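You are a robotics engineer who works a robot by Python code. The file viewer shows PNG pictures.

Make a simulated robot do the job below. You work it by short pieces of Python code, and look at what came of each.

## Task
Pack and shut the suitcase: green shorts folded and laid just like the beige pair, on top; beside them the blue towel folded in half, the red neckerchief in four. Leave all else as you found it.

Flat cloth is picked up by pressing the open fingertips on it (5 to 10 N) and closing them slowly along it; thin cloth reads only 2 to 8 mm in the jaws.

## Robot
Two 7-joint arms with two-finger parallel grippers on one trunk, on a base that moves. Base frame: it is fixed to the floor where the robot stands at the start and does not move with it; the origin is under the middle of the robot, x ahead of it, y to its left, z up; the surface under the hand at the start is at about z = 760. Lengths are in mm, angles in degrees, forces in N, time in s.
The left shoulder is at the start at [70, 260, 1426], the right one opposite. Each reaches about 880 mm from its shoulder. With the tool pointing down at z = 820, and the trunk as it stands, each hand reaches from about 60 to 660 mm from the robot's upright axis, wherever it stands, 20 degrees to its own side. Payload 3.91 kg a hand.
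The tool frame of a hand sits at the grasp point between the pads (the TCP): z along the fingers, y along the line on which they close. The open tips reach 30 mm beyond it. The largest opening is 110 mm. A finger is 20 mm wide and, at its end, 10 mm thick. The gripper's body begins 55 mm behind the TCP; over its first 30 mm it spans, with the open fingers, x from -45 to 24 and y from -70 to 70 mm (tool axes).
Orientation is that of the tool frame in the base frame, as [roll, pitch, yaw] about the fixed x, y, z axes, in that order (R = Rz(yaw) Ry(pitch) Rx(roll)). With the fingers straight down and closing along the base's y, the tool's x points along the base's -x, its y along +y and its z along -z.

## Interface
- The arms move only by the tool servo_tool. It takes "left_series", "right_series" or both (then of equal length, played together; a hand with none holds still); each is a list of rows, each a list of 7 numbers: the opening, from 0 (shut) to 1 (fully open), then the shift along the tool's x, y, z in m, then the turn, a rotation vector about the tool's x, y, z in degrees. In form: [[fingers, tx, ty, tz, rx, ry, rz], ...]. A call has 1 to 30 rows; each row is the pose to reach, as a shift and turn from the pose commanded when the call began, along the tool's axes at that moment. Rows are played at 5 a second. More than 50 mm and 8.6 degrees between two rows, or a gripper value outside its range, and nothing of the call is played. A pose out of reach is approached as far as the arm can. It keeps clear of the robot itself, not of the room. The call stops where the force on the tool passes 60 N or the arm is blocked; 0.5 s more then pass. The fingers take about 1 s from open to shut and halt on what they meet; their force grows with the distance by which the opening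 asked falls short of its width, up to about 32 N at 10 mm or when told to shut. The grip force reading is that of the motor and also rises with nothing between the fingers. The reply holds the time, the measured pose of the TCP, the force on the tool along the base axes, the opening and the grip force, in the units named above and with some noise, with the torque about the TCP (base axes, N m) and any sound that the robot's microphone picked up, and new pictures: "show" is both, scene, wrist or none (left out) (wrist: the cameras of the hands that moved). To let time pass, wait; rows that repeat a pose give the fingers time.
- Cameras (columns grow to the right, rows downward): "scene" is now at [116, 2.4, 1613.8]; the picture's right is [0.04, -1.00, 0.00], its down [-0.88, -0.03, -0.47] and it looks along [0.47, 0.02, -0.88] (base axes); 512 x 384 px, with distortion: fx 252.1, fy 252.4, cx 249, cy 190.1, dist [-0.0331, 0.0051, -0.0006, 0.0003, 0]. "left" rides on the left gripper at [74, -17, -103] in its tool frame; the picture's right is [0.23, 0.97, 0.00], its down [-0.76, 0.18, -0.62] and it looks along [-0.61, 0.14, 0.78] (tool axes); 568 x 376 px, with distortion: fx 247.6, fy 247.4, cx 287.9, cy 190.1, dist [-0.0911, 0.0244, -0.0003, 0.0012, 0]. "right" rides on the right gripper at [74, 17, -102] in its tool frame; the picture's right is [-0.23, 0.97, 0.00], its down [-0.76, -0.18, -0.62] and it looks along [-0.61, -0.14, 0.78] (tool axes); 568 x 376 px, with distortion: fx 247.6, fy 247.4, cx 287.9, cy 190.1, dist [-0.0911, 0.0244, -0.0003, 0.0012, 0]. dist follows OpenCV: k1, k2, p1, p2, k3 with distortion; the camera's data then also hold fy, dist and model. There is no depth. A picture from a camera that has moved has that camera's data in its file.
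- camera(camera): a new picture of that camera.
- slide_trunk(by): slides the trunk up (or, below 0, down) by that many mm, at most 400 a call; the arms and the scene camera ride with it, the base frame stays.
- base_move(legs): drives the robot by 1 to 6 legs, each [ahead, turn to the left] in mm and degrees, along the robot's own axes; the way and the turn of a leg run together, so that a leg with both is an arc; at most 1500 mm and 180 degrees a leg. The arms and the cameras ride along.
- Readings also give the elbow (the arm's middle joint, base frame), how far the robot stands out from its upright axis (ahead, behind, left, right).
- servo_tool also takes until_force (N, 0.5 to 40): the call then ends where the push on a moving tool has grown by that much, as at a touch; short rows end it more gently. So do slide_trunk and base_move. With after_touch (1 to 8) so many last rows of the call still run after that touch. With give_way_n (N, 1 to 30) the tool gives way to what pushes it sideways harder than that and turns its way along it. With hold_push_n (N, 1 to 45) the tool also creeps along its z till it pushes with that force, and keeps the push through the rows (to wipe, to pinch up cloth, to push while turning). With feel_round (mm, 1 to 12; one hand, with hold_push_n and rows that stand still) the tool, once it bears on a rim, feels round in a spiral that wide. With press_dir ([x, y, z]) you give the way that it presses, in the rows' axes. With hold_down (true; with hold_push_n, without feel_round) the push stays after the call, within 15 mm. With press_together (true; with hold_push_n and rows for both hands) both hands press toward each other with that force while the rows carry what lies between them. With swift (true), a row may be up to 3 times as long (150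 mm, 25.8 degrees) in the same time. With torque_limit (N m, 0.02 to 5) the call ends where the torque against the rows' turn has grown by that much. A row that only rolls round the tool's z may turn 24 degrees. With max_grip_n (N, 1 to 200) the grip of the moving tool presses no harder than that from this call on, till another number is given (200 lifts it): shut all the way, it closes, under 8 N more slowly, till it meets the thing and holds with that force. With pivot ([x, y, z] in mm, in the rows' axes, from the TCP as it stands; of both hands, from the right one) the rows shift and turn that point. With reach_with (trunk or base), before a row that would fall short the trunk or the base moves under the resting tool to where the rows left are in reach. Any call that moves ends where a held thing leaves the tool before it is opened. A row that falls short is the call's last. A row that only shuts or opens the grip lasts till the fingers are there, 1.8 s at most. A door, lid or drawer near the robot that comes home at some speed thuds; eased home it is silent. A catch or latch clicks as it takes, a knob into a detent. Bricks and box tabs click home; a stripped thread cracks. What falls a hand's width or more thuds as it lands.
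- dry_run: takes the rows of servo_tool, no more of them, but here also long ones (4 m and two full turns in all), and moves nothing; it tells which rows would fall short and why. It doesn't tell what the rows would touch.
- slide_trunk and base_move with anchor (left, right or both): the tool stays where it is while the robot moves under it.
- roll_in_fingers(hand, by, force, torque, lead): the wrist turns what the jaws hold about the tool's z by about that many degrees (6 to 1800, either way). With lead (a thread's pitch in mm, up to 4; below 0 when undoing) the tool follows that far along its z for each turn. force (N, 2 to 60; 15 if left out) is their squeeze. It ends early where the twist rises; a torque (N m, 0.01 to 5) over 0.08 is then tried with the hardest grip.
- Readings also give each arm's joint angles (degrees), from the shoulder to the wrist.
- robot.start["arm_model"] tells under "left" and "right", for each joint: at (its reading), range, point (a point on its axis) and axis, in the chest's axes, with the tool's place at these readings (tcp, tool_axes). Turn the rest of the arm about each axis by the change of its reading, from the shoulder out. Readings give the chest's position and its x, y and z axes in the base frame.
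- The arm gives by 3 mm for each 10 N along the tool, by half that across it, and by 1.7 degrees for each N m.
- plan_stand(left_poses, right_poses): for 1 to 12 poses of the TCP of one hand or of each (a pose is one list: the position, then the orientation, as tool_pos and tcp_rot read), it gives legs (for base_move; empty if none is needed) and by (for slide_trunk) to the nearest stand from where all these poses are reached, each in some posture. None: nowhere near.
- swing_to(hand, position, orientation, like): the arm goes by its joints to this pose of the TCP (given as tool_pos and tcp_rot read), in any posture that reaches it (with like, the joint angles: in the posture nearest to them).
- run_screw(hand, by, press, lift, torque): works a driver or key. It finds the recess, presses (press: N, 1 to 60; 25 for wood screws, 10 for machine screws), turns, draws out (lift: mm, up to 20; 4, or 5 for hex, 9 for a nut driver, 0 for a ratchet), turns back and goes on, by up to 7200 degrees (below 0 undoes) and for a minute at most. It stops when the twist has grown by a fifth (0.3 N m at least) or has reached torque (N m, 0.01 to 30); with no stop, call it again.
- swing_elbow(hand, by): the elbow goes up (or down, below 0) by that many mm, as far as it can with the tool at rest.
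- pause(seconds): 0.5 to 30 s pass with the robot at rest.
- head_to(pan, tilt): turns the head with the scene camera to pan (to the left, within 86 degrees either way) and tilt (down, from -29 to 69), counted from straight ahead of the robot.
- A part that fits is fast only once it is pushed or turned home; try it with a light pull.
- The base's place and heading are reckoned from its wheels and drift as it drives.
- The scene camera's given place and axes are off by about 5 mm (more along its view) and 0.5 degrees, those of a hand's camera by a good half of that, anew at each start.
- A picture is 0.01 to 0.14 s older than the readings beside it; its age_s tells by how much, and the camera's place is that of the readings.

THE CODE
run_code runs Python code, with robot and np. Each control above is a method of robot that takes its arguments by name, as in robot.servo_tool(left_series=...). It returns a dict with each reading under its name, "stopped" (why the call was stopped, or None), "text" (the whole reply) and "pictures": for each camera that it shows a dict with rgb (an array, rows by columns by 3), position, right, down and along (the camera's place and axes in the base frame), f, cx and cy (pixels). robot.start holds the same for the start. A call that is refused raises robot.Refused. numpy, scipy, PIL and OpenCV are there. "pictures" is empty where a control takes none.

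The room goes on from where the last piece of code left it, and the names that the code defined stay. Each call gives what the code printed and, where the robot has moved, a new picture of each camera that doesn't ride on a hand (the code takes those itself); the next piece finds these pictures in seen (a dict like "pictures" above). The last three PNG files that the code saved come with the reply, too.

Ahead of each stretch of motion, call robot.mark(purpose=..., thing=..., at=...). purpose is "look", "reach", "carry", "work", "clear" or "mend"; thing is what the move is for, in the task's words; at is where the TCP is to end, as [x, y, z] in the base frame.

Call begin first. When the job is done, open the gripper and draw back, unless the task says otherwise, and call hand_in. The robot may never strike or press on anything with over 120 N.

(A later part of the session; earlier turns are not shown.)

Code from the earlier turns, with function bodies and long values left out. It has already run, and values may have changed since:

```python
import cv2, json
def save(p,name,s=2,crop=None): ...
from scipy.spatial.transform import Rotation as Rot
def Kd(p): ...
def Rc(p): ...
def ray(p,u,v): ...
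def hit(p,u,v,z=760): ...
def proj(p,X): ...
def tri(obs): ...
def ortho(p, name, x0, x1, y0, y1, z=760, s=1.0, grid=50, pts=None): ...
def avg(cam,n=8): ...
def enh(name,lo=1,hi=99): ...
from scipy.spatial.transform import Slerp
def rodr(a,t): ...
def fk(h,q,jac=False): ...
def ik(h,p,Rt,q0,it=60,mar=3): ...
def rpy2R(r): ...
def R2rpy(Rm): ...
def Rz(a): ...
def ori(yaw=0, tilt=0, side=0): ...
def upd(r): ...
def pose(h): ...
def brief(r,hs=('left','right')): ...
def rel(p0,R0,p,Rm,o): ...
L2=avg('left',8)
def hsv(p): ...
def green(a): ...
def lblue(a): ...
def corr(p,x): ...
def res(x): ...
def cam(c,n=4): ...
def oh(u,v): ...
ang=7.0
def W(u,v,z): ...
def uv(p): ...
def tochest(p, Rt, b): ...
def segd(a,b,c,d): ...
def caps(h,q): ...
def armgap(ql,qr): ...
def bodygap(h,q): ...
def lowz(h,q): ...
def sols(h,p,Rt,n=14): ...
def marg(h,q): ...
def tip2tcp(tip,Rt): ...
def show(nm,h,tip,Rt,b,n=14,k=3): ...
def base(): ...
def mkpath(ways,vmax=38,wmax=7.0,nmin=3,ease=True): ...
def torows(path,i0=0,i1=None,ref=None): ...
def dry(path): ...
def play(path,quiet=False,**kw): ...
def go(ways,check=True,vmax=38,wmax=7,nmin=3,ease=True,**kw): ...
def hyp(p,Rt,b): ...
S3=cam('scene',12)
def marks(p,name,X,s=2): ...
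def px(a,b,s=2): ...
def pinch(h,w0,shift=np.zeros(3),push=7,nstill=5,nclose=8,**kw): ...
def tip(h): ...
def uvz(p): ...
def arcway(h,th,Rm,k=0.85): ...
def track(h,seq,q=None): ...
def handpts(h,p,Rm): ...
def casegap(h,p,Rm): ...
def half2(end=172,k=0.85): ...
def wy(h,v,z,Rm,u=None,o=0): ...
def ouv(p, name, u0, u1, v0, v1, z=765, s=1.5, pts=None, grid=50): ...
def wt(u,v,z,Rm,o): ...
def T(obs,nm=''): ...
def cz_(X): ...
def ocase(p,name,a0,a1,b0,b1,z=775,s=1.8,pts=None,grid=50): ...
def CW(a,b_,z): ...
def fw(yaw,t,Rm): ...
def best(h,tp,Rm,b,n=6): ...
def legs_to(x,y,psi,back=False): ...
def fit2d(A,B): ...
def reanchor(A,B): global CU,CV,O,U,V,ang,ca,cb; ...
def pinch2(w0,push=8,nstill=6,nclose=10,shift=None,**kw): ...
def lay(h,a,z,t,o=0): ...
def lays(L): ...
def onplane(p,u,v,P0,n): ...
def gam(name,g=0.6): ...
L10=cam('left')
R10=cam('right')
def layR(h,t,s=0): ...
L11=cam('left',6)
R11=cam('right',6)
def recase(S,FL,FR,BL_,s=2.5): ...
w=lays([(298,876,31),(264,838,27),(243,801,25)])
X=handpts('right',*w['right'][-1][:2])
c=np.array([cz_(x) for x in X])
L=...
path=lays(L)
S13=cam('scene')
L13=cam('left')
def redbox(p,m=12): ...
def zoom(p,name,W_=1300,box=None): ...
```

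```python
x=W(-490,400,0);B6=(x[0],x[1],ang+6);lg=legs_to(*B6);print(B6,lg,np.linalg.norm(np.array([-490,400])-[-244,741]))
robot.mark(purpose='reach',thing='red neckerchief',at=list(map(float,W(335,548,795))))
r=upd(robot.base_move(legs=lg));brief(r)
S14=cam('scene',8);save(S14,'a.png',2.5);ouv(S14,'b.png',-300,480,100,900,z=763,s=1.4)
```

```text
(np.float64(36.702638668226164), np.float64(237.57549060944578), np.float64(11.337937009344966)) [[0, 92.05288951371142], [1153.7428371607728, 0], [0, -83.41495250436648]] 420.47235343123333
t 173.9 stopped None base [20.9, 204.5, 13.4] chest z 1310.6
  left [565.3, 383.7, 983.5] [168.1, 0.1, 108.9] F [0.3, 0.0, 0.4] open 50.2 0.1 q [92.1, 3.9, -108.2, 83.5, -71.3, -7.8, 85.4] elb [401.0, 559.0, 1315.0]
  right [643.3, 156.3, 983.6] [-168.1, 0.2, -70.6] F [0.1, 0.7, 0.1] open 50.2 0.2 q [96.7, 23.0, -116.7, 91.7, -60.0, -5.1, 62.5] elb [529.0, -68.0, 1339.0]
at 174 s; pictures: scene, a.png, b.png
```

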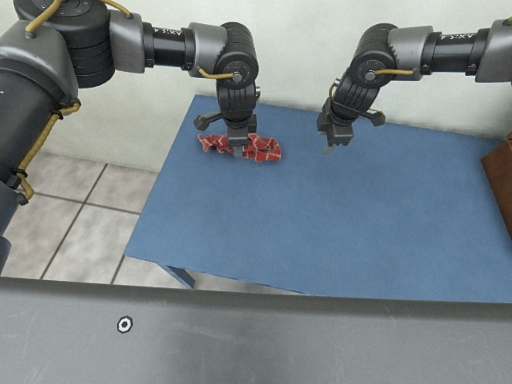

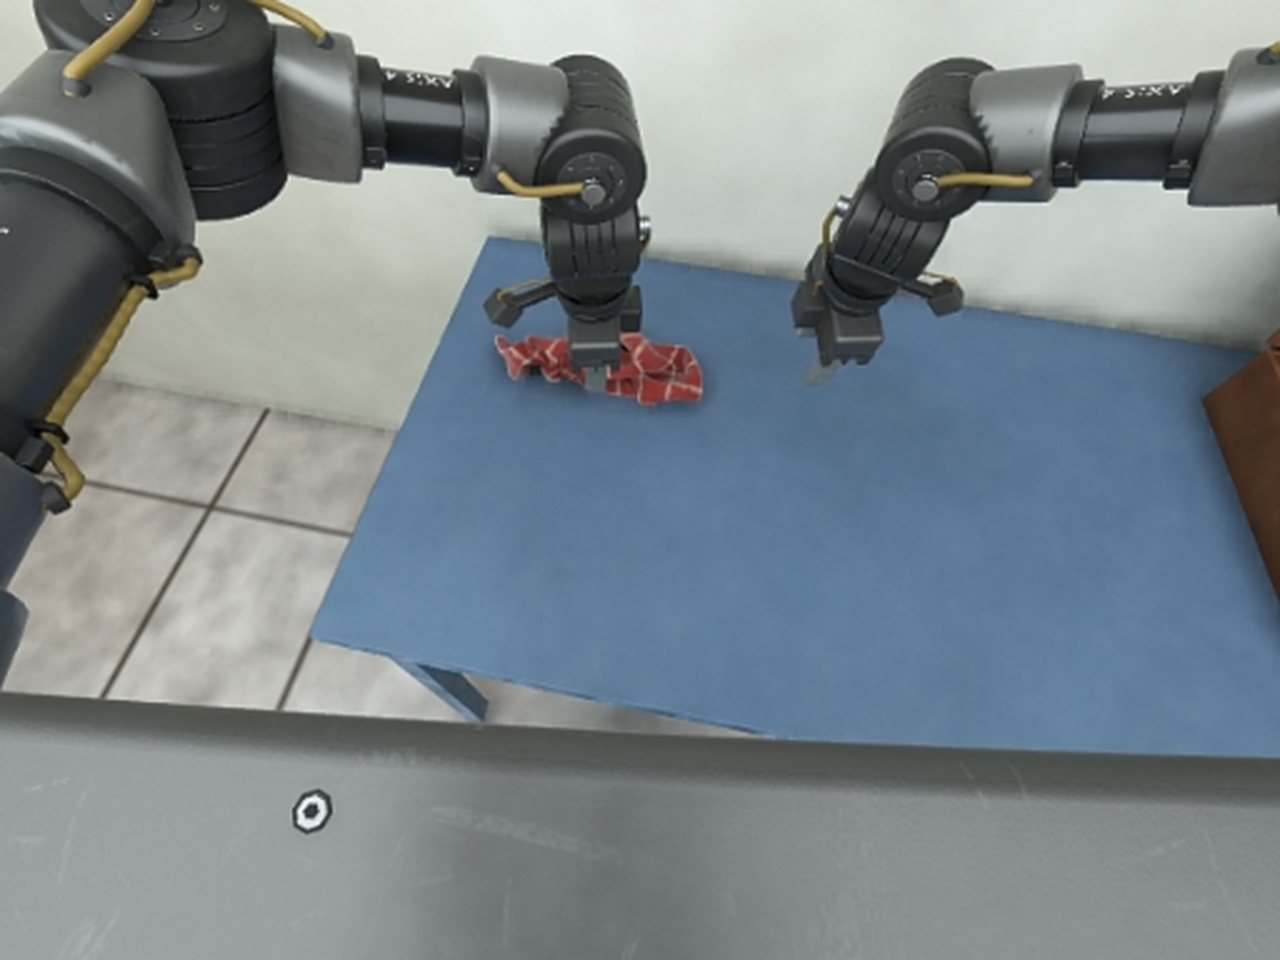

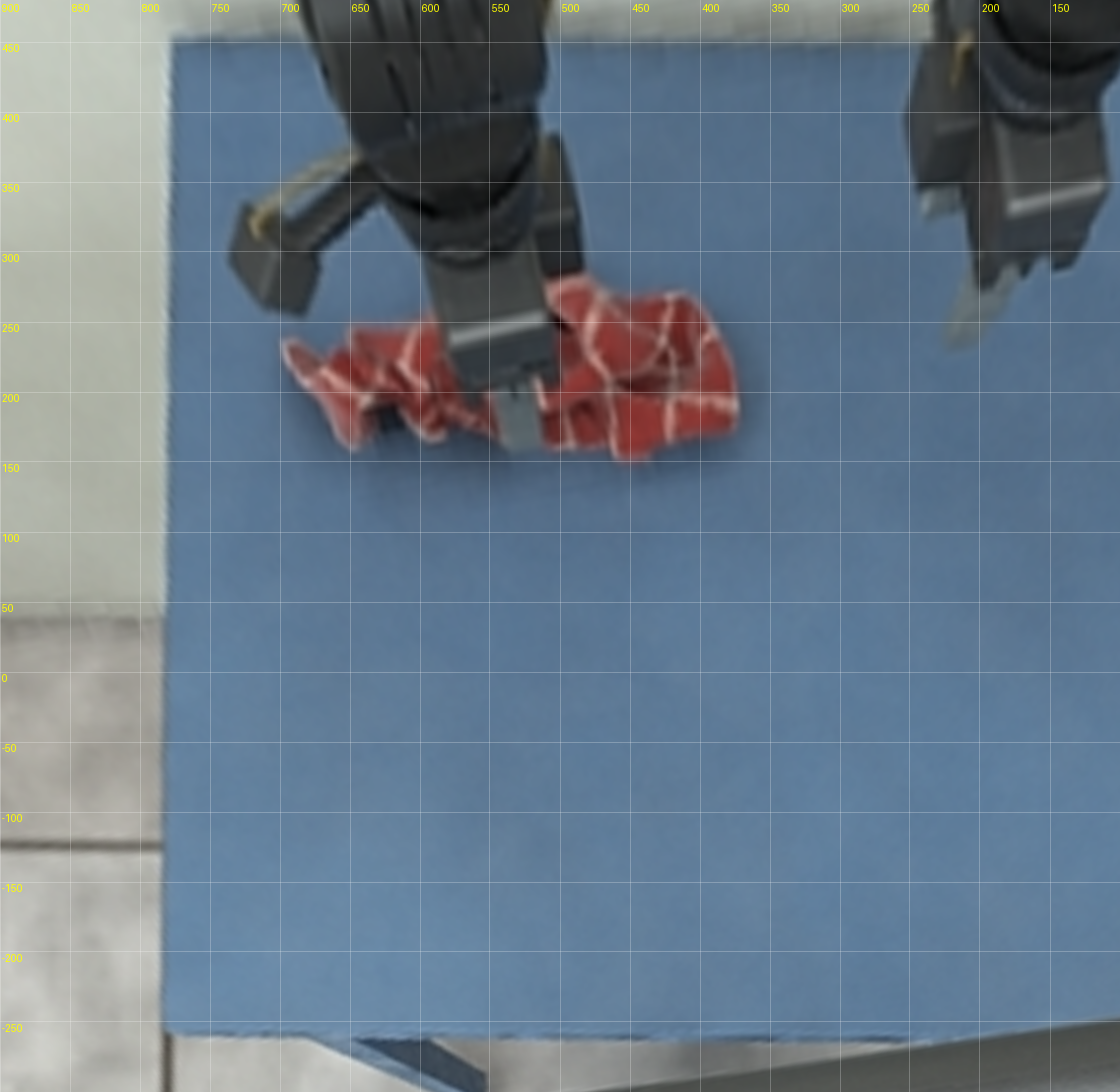

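```python
CAMT={}
for h,p in(('left',cam('left',1)),('right',cam('right',1))):
    pp,RR=pose(h);CAMT[h]=(RR.T@(p['position']-pp),Rc(p)@RR,{k:p[k] for k in('f','fy','cx','cy','dist')})
def fakecam(h,pp,RR):
    t,M,k=CAMT[h];q=dict(k);q['position']=np.array(pp)+RR@t;q['right'],q['down'],q['along']=M@RR.T;return q
for h,tp,rt,b,pix in(('right',(393.8,-141.9,1051.9),(180,36.6,-83),(-3.7,-.7,-11.4,1171),((965,0),(1060,205),(1038,0),(1125,165),(857,350))),('left',(560,-153.8,925.4),(179.9,.2,95.8),(75.9,-573.1,20,1312),((0,232),(55,232),(0,478),(110,385),(0,320),(75,275))),
                     ('left',(121,-281.9,1090.1),(159.9,0,12.5),(-58.7,302.1,-80.6,1312),((0,20),(0,100)))):
    c=fakecam(h,*tochest(tp,rpy2R(rt),b));print(h,c['position'].round())
    for q in pix:
        r_=ray(c,*px(*q));print('  ',q,[(c['position']+r_*(X-c['position'][0])/r_[0]).round().tolist() for X in(100,0,-100)])
L14=cam('left',6);R14=cam('right',6);save(L14,'b.png');save(R14,'c.png')
```

```text
right [ 439. -179.  -82.]
   (965, 0) [[100.0, 13.0, -383.0], [0.0, 69.0, -472.0], [-100.0, 126.0, -561.0]]
   (1060, 205) [[100.0, 16.0, -218.0], [0.0, 73.0, -258.0], [-100.0, 131.0, -299.0]]
   (1038, 0) [[100.0, -19.0, -339.0], [0.0, 29.0, -415.0], [-100.0, 76.0, -490.0]]
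   (1125, 165) [[100.0, -17.0, -219.0], [0.0, 31.0, -260.0], [-100.0, 78.0, -300.0]]
   (857, 350) [[100.0, 215.0, -197.0], [0.0, 331.0, -232.0], [-100.0, 447.0, -266.0]]
left [ 600.  303. -285.]
   (0, 232) [[100.0, 170.0, -671.0], [0.0, 143.0, -748.0], [-100.0, 116.0, -825.0]]
   (55, 232) [[100.0, 153.0, -713.0], [0.0, 123.0, -799.0], [-100.0, 93.0, -884.0]]
   (0, 478) [[100.0, 7.0, -535.0], [0.0, -52.0, -585.0], [-100.0, -111.0, -635.0]]
   (110, 385) [[100.0, 5.0, -663.0], [0.0, -55.0, -739.0], [-100.0, -114.0, -814.0]]
   (0, 320) [[100.0, 111.0, -623.0], [0.0, 73.0, -690.0], [-100.0, 34.0, -757.0]]
   (75, 275) [[100.0, 112.0, -704.0], [0.0, 74.0, -788.0], [-100.0, 36.0, -872.0]]
left [ 552.  151. -132.]
   (0, 20) [[100.0, -57.0, -1174.0], [0.0, -103.0, -1405.0], [-100.0, -149.0, -1635.0]]
   (0, 100) [[100.0, -140.0, -1095.0], [0.0, -205.0, -1308.0], [-100.0, -269.0, -1521.0]]
at 174 s; pictures: b.png, c.png
```

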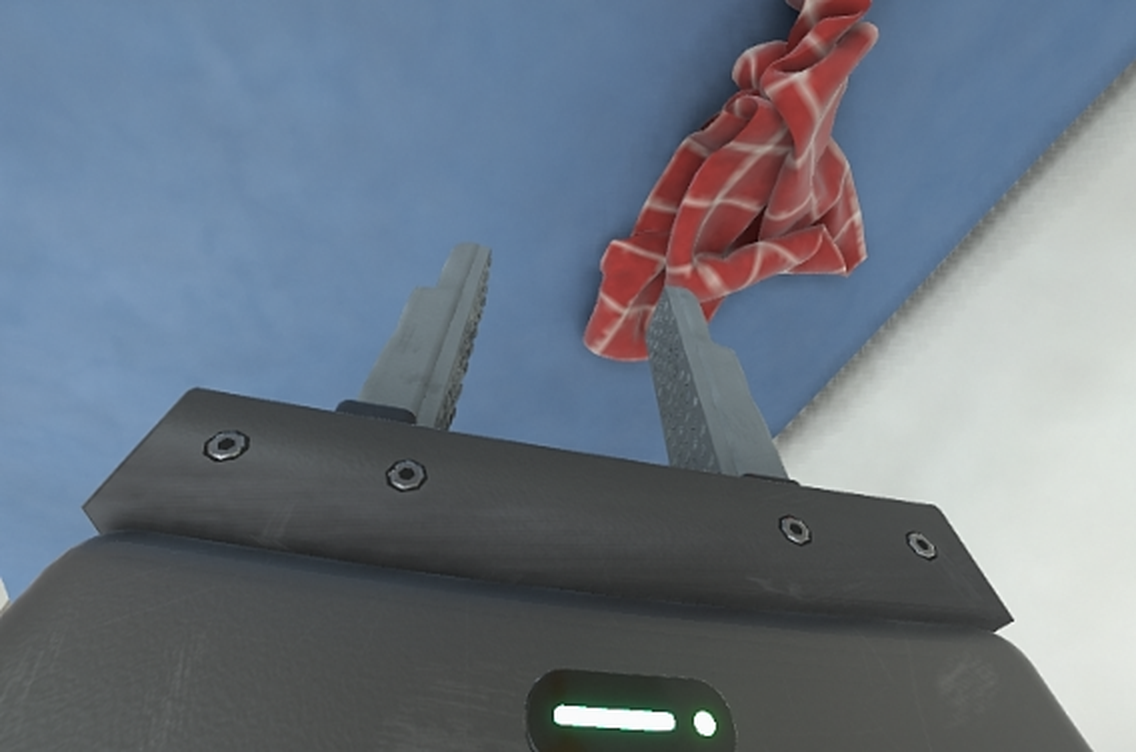

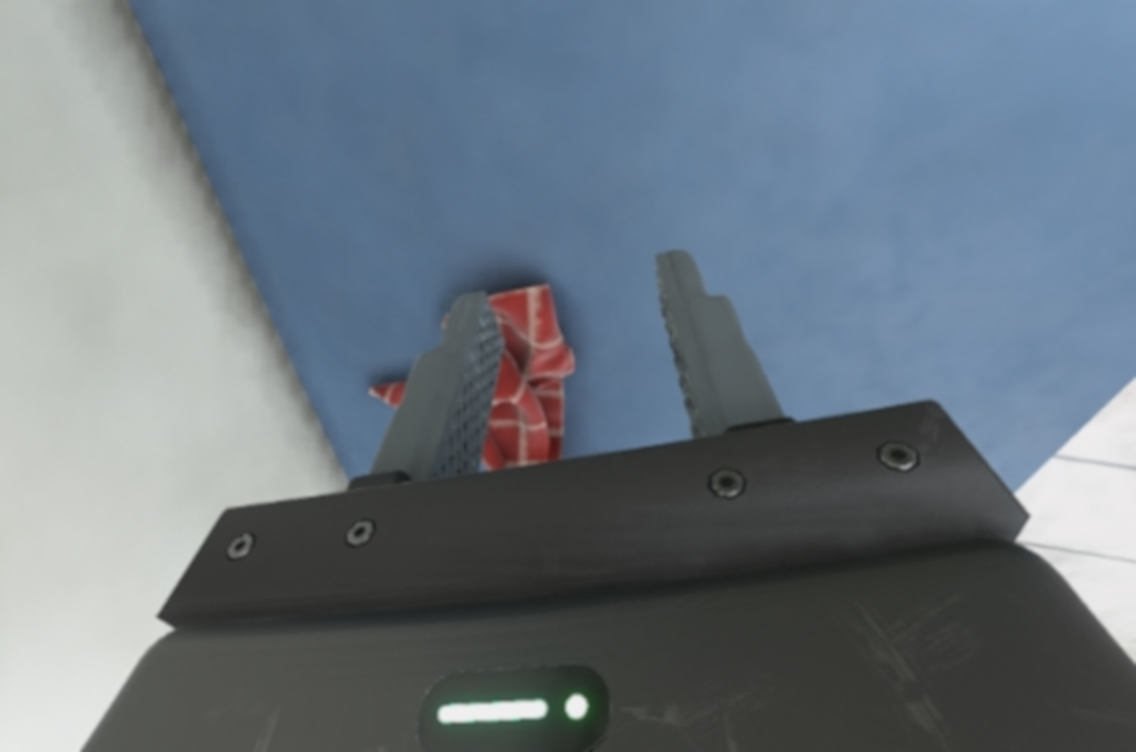

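```python
zoom(L14,'a.png')
r=upd(robot.base_move(legs=[[130,0]]));brief(r);print(uv([base()[0],base()[1]]))
L15=cam('left',6);R15=cam('right',6);zoom(L15,'b.png');save(R15,'c.png')
```

```text
a.png box (282, 0, 448, 192) scale 5
t 175.7 stopped None base [147.0, 233.4, 13.2] chest z 1310.5
  left [687.7, 412.2, 982.2] [168.2, 0.0, 108.8] F [0.5, 0.1, -0.1] open 50.2 0.0 q [92.1, 3.9, -108.2, 83.5, -71.3, -7.8, 85.4] elb [522.0, 587.0, 1315.0]
  right [765.5, 184.7, 982.0] [-168.2, 0.2, -70.7] F [0.0, 0.4, 0.4] open 50.2 0.0 q [96.6, 23.0, -116.7, 91.7, -60.0, -5.1, 62.5] elb [649.0, -39.0, 1338.0]
[-380.56940846  385.58166885]
b.png box (202, 0, 385, 180) scale 5
at 176 s; pictures: scene, a.png, b.png, c.png
```

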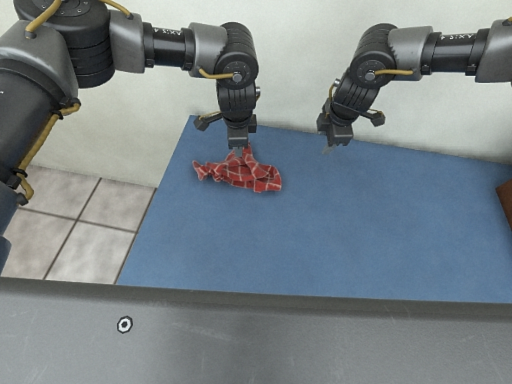

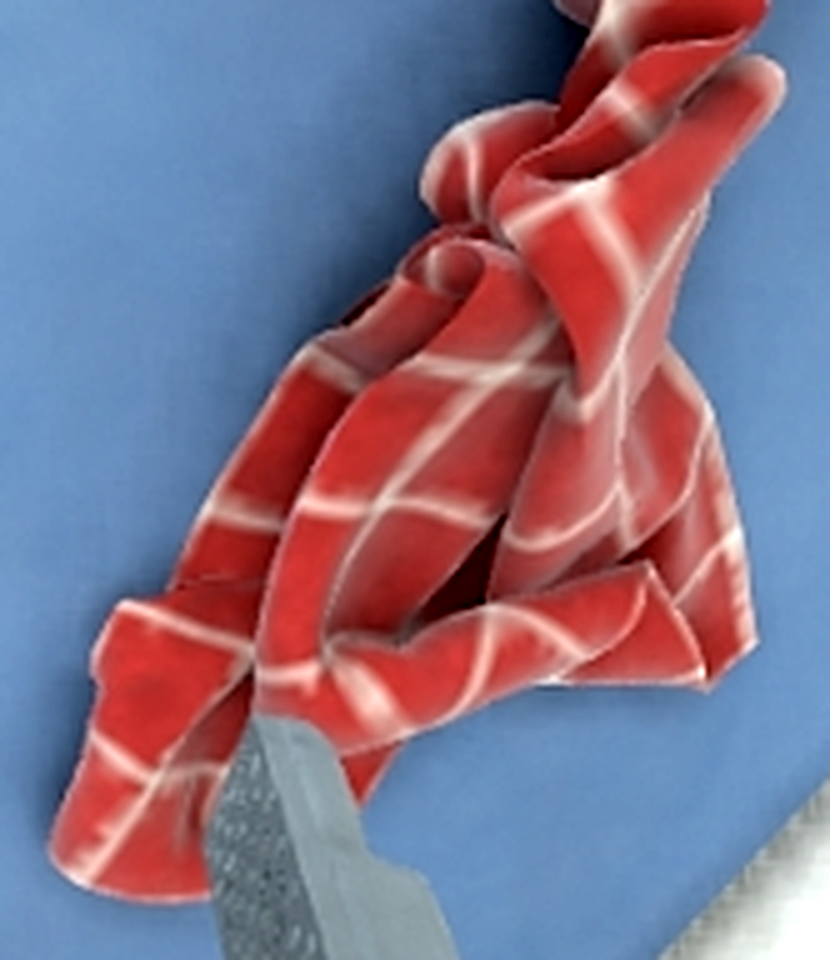

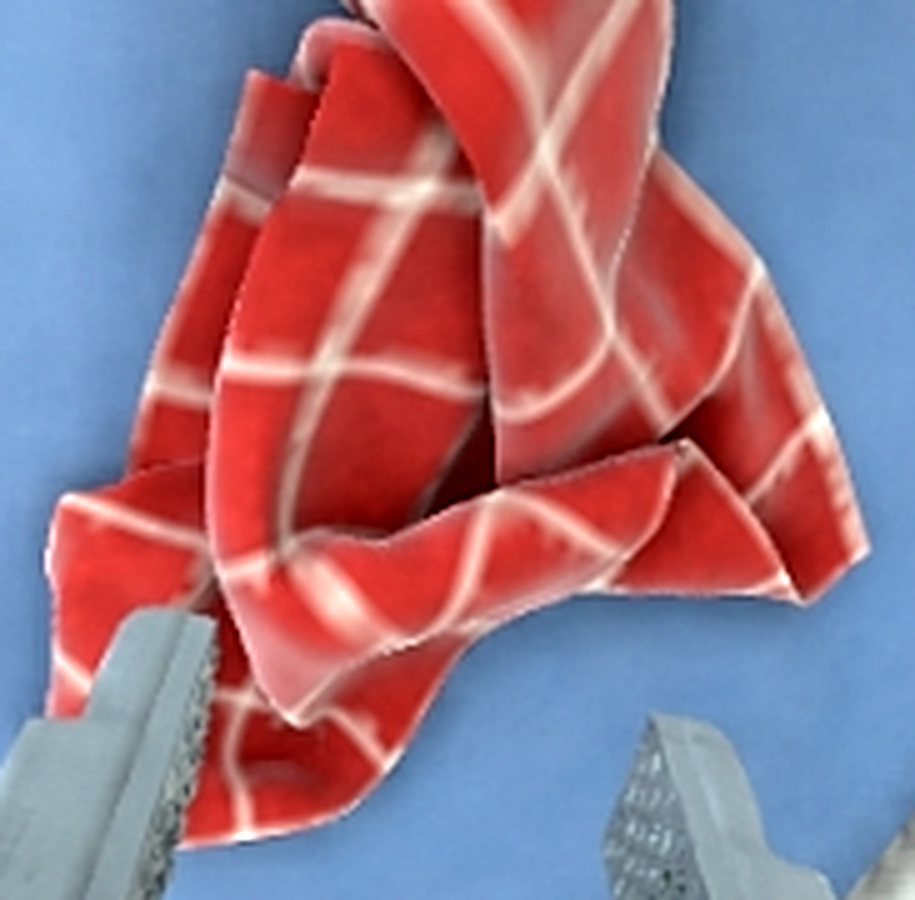

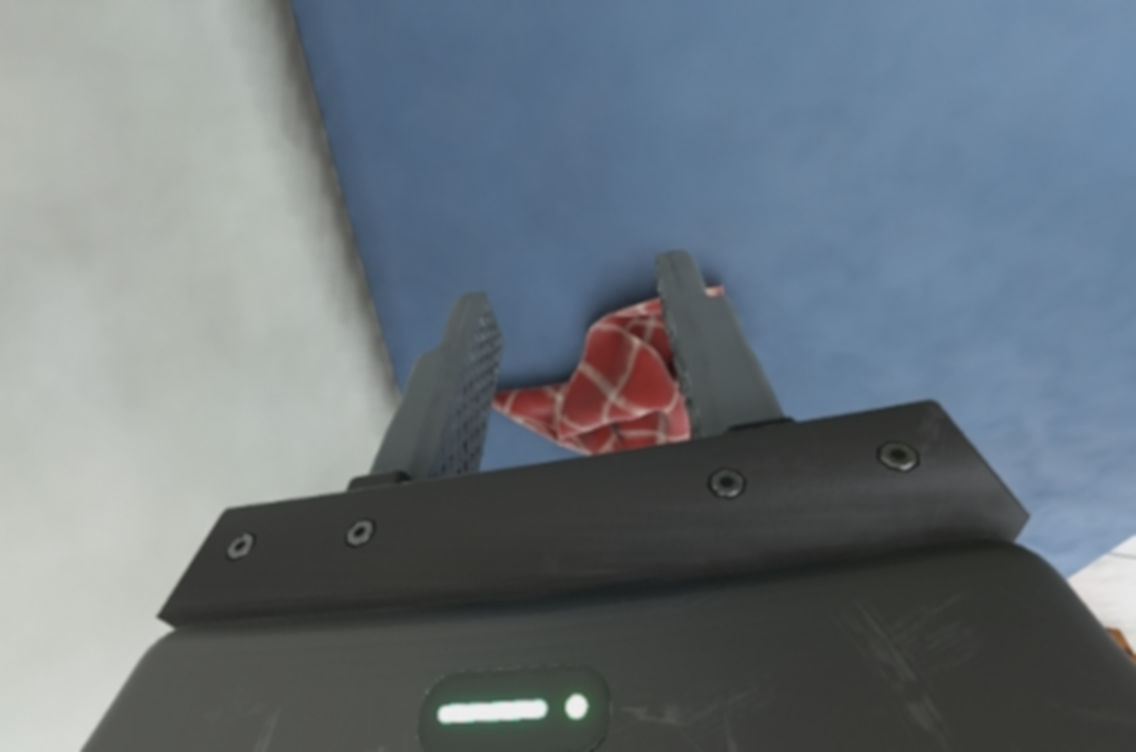

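```python
zoom(L11,'a.png');zoom(R11,'b.png');zoom(L10,'c.png')
```

```text
a.png box (215, 73, 328, 219) scale 6
b.png box (205, 0, 343, 116) scale 8
c.png box (280, 142, 417, 242) scale 9
at 176 s; pictures: a.png, b.png, c.png
```

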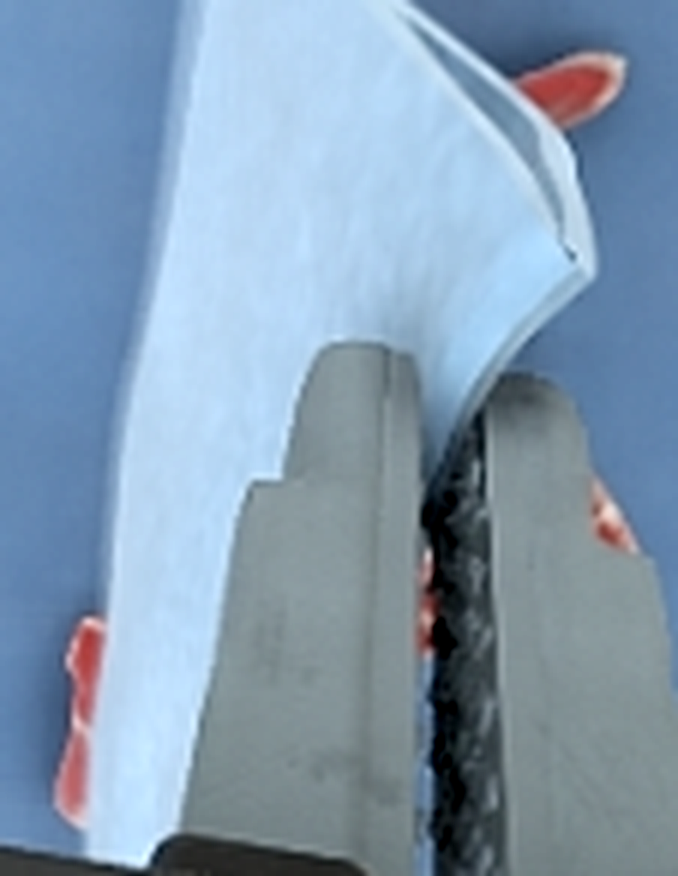

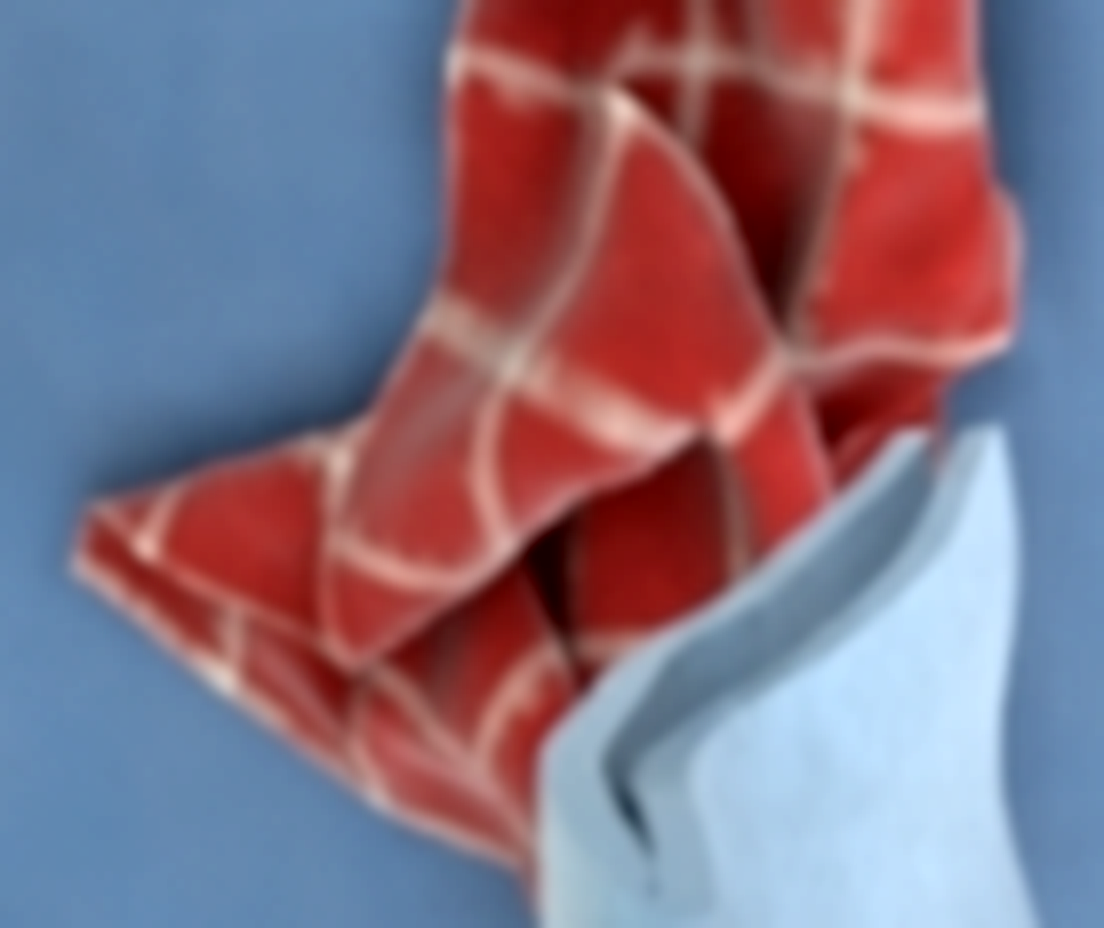

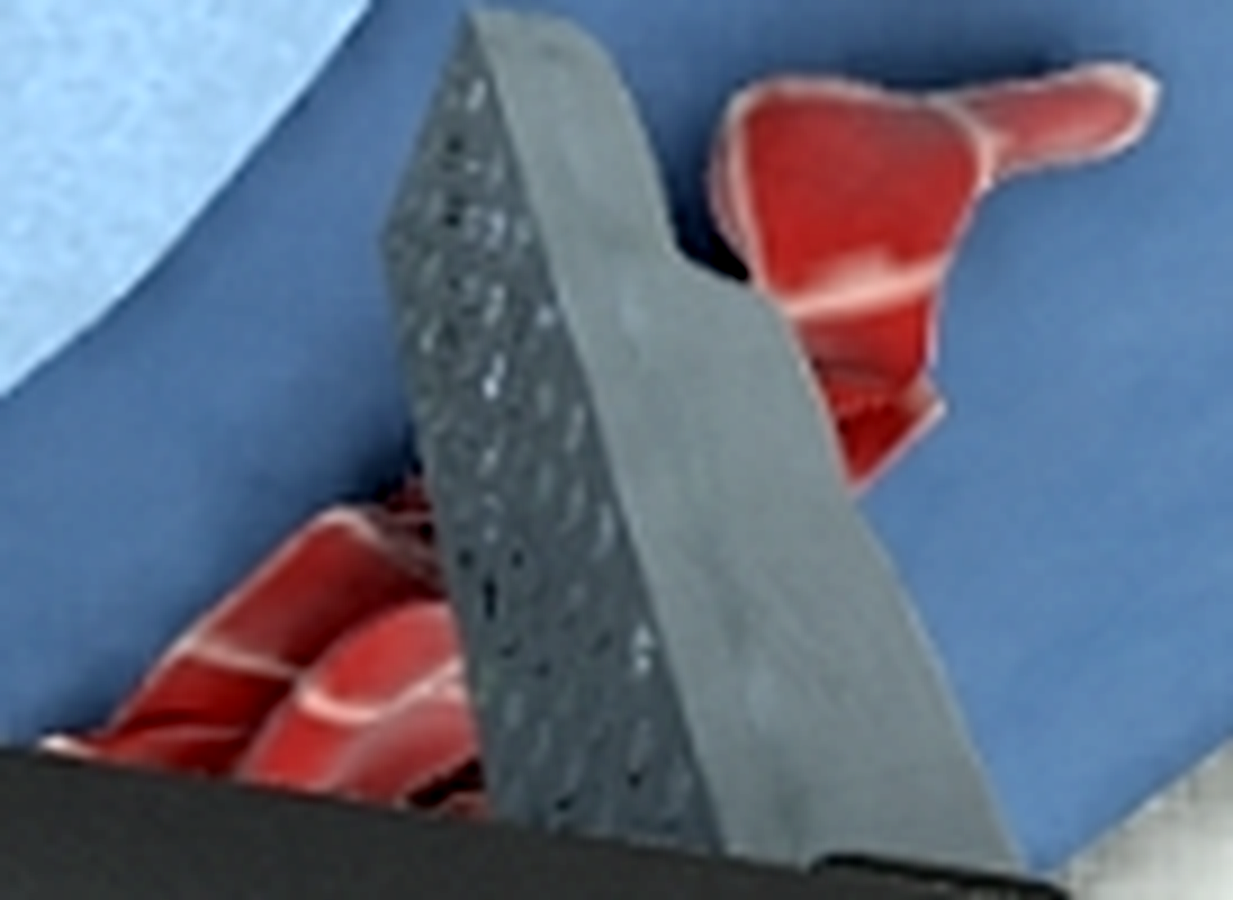

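```python
def zp(box,s,a,b_): return box[0]+(a+.5)/s-.5,box[1]+(b_+.5)/s-.5
def TT(obs,nm=''):
    X,e=tri(obs);print(nm,X.round(1),'uvz',uvz(X),np.round(e,1));return X
b14=(282,0);b15=(202,0)
top=TT([(L14,*zp(b14,5,651,563)),(L15,*zp(b15,5,685,440))],'top tip')
far=TT([(L14,*zp(b14,5,708,690)),(L15,*zp(b15,5,802,602))],'far tip')
TT([(L14,*zp(b14,5,757,645)),(L15,*zp(b15,5,868,550))],'far tip2')
TT([(L14,*zp(b14,5,590,657)),(L15,*zp(b15,5,620,555))],'cross')
c1=TT([(L14,*zp(b14,5,380,503)),(L15,*zp(b15,5,322,368))],'c1');c2=TT([(L14,*zp(b14,5,490,370)),(L15,*zp(b15,5,422,187))],'c2');print(np.linalg.norm(c1-c2))
ouv(L15,'a.png',100,450,350,750,z=775,s=2.6,pts=[np.r_[uv(top),0],np.r_[uv(far),0]])
b=base()
for t in(25,35,45):print(t,best('left',far,ori(ang-10,t),b),best('left',top,ori(ang-10,t),b))
```

```text
top tip [789.  446.2 789.1] uvz [278.4 537.8 789.1] [0.4 0.4]
far tip [854.7 427.  780.2] uvz [342.1 512.5 780.2] [0.2 0.2]
far tip2 [871.4 447.1 767.9] uvz [360.6 531.  767.9] [0.6 0.6]
cross [788.2 416.1 796.5] uvz [274.8 507.8 796.5] [0.1 0.1]
c1 [702.5 418.  787.7] uvz [189.7 517.7 787.7] [0. 0.]
c2 [702.4 459.5 791.3] uvz [193.4 559.  791.3] [1.2 1.2]
41.684140351398405
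25 -99 29
35 19 35
45 25 39
at 176 s; pictures: a.png
```

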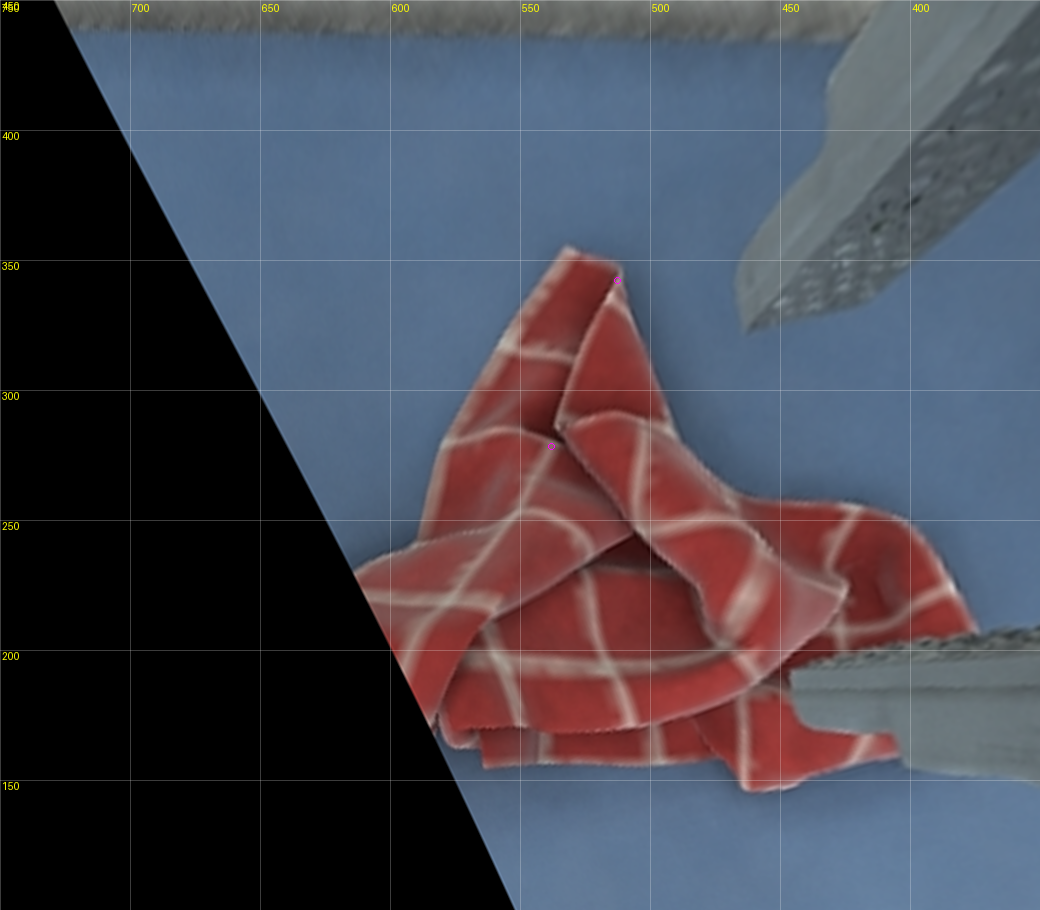

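```python
RG=ori(ang+180,-36)
p0,R0=pose('left');sl=Slerp([0,1],Rot.from_matrix([R0,RG]))
w={'left':[(tip2tcp(W(290,527,880),sl(.65).as_matrix()),sl(.65).as_matrix(),58),wt(333,527,800,RG,62),wt(338,527,773,RG,62)]}
robot.mark(purpose='reach',thing='red neckerchief (edge)',at=list(map(float,w['left'][-1][0])))
r=go(w,vmax=28)
if r:
    A0=cam('left',2);save(A0,'a.png')
    robot.mark(purpose='work',thing='red neckerchief (pinch the edge)',at=list(map(float,w['left'][-1][0]-[0,0,6])))
    r=pinch('left',62,push=5,nstill=4,nclose=7);print(uvz(tip('left')))
    save(cam('left',2),'b.png')
```

```text
t 180.1 stopped None base [146.9, 233.4, 13.2] chest z 1310.8
  left [830.0, 439.0, 798.5] [-180.0, -36.1, 5.4] F [0.4, -0.1, 0.3] open 62.1 0.2 q [66.0, -8.5, -122.7, 28.9, -27.2, -12.4, -50.3] elb [493.0, 500.0, 1145.0]
  # left joints allow a turn about the tool's z of: [140.0, -260.0]
  rows 20 err {'left': [-1.7, -0.4, 1.2]}
t 184.5 stopped None base [146.9, 233.4, 13.2] chest z 1310.8
  left [830.9, 438.4, 791.0] [-179.9, -36.2, 5.4] F [0.3, 0.2, 4.9] open 2.0 32.3 q [63.8, -10.8, -123.2, 22.5, -26.4, -9.6, -51.9] elb [487.0, 483.0, 1134.0]
  # left joints allow a turn about the tool's z of: [140.0, -260.0]
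[337.2 526.1 766.8]
at 185 s; pictures: scene, a.png, b.png
```

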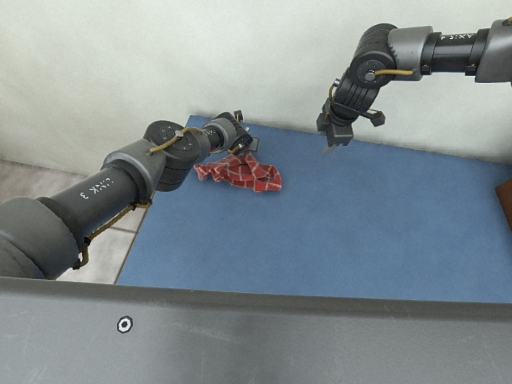

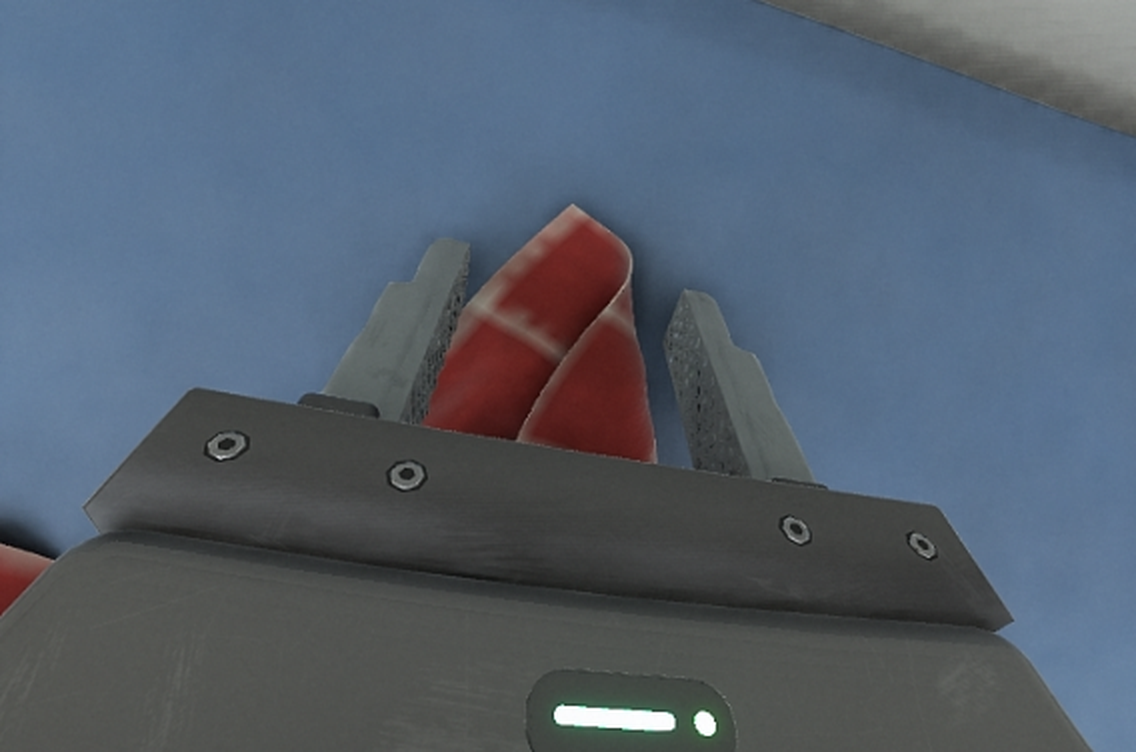

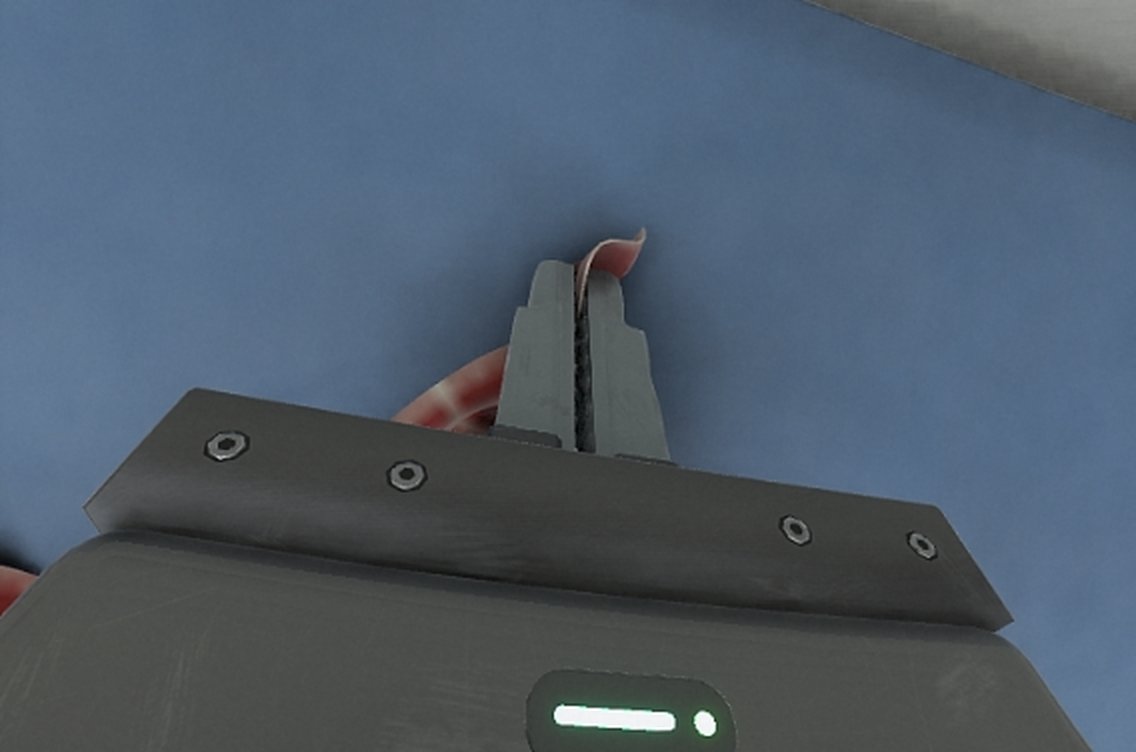

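```python
RH=ori(ang+180,-55)
w={'left':[wt(315,522,900,ori(ang+180,-38),0),wt(250,505,1120,ori(ang+180,-48),0),wt(205,490,1275,RH,0)]}
robot.mark(purpose='work',thing='red neckerchief (hang it out by a corner)',at=list(map(float,w['left'][-1][0]+[0,0,110])))
r=go(w,vmax=32)
if r:
    r=upd(robot.slide_trunk(by=110));brief(r)
    S16=cam('scene',6);R16=cam('right',6);save(S16,'a.png',2.5);zoom(S16,'b.png');save(R16,'c.png')
```

```text
t 188.9 stopped None base [146.9, 233.4, 13.2] chest z 1309.8
  left [695.4, 391.9, 1290.2] [179.8, -54.7, 5.3] F [0.8, 0.4, -0.2] open 2.0 32.7 q [130.7, 5.6, -108.8, 113.9, -70.1, -22.6, 11.0] elb [436.9, 578.0, 1550.0]
  # left joints allow a turn about the tool's z of: [190.0, -160.0]
  rows 20 err {'left': [-0.4, 2.3, -2.0]}
t 190.8 stopped None base [146.9, 233.4, 13.2] chest z 1420.7
  left [696.6, 391.0, 1398.8] [179.8, -54.7, 5.3] F [1.2, 0.5, -0.1] open 2.0 32.0 q [130.5, 5.4, -109.0, 113.9, -70.0, -22.9, 11.2] elb [438.0, 577.0, 1660.0]
  right [764.5, 184.6, 1092.2] [-168.1, 0.2, -70.7] F [-0.4, 0.6, 0.4] open 50.2 0.0 q [96.5, 22.9, -116.6, 91.5, -60.1, -5.1, 62.4] elb [649.0, -39.0, 1447.0]
b.png box (203, 17, 282, 183) scale 6
at 192 s; pictures: scene, a.png, b.png, c.png
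```

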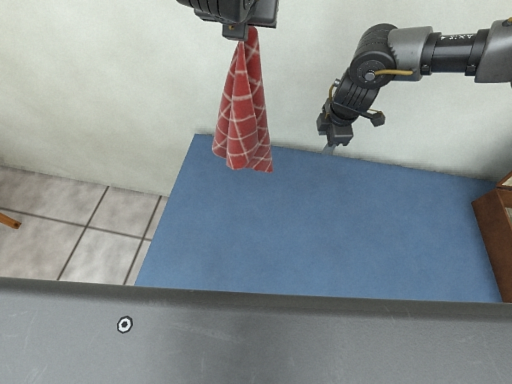

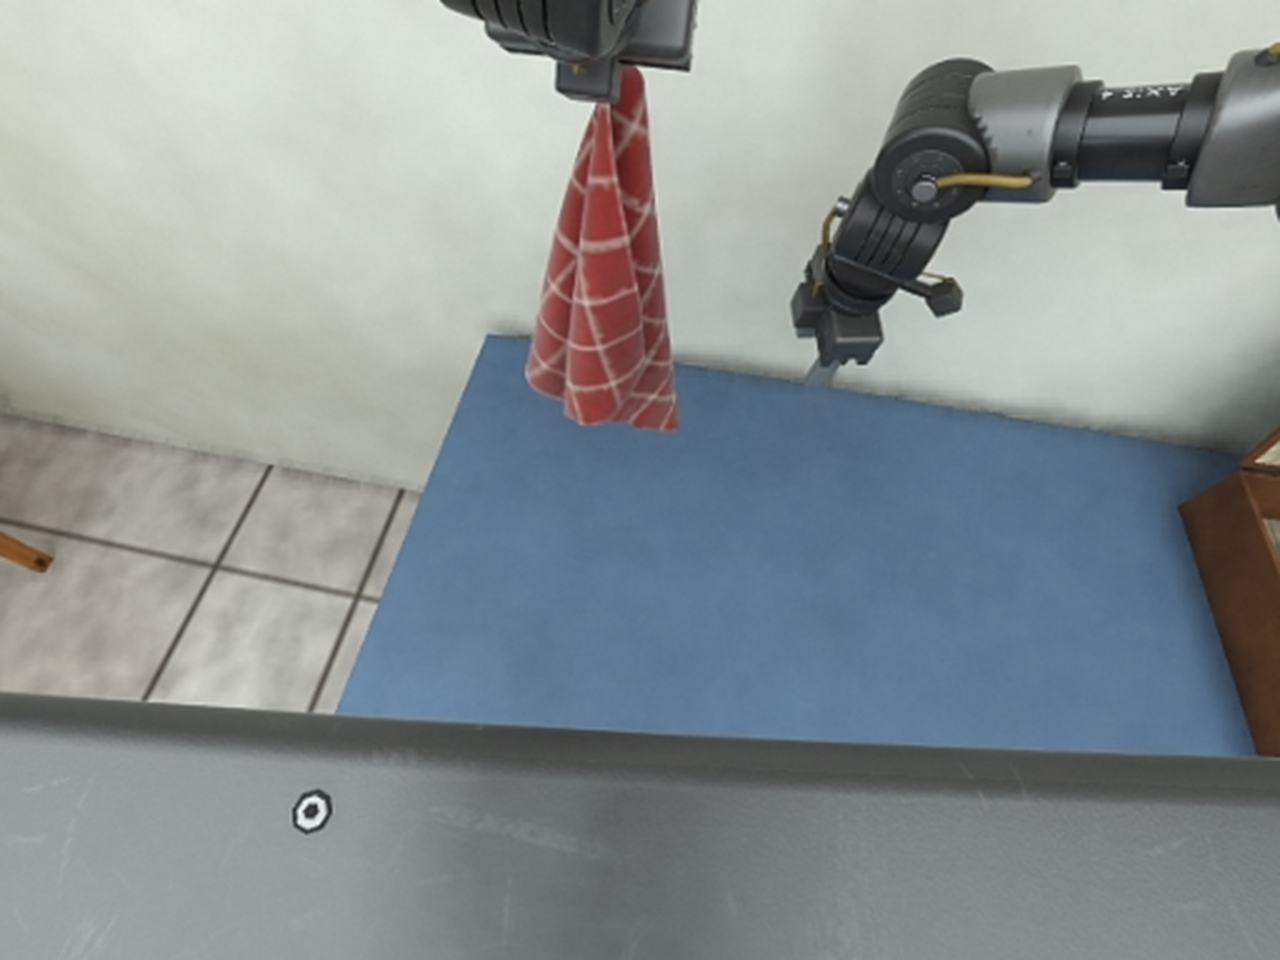

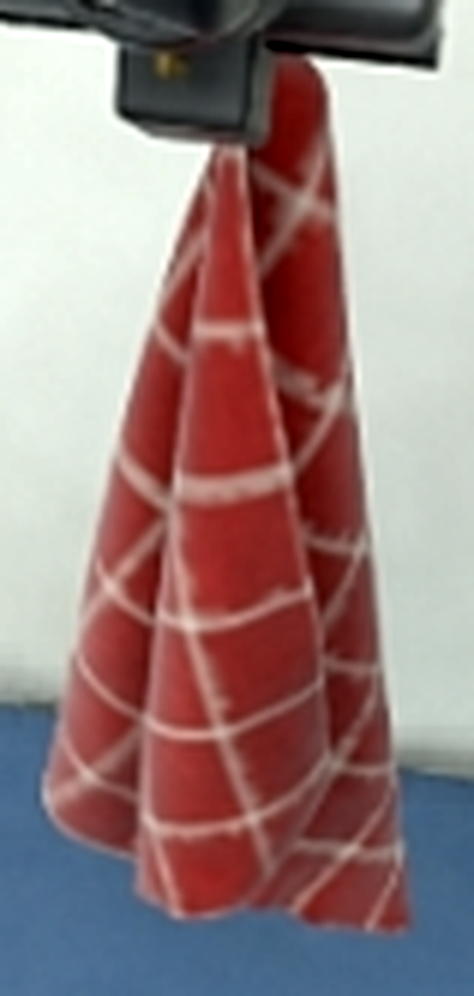

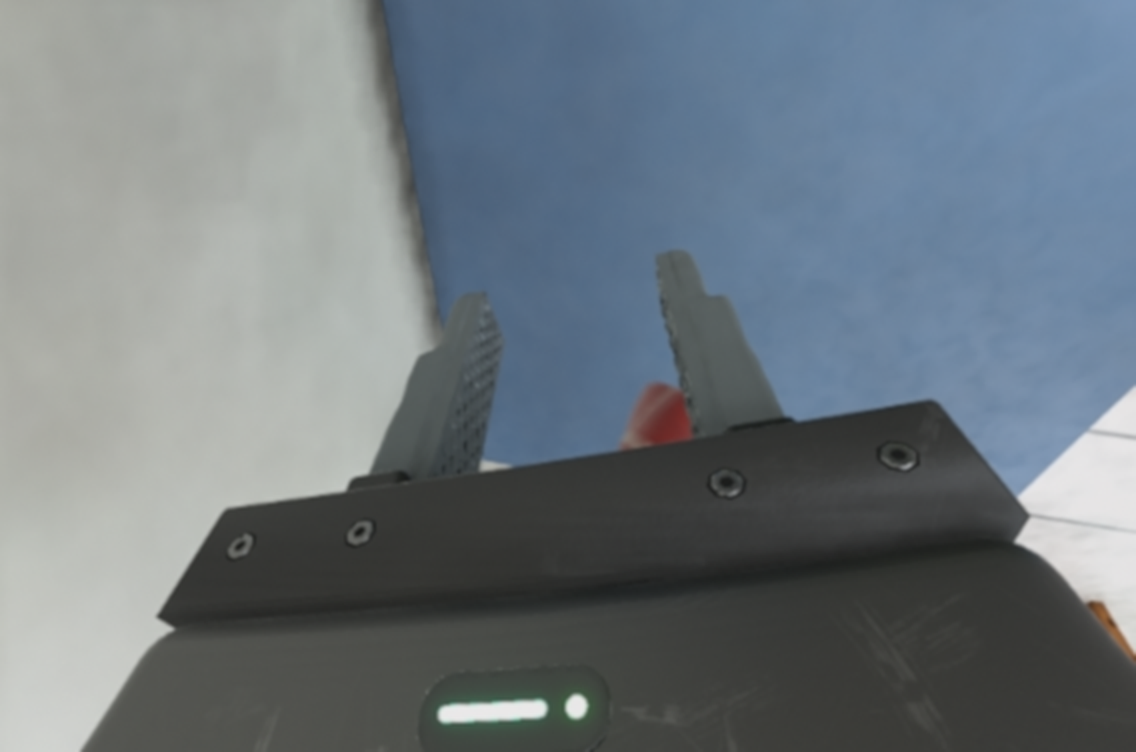

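```python
TT([(S16,*px(676,430,2.5)),(R16,*px(655,385))],'lowest');print(uvz(tip('left')))
RV=ori(ang+75,62)
w={'right':[wt(140,260,1075,RV,60)]}
robot.mark(purpose='reach',thing='red neckerchief (second corner)',at=list(map(float,W(190,430,1060))))
r=go(w,vmax=25)
upd(robot.pause(seconds=1.5))
S16=cam('scene',4);R16=cam('right',4);zoom(S16,'b.png');save(R16,'c.png');save(cam('left',2),'a.png')
```

```text
lowest [725.9 321.1 930.9] uvz [203.9 419.  930.9] [5.8 5.8]
[ 205.8  491.2 1381.5]
t 194.7 stopped None base [146.9, 233.4, 13.2] chest z 1420.6
  right [672.1, 129.7, 1090.8] [180.0, 61.9, -99.8] F [0.6, 0.8, 1.2] open 59.2 0.1 q [66.5, 62.9, -102.3, 111.1, -6.6, 8.4, 60.1] elb [522.0, -276.0, 1335.0]
  # right joints allow a turn about the tool's z of: [110.0, -240.0]
  rows 12 err {'right': [-0.4, -1.0, 1.7]}
b.png box (204, 17, 283, 183) scale 6
at 196 s; pictures: scene, b.png, c.png, a.png
```

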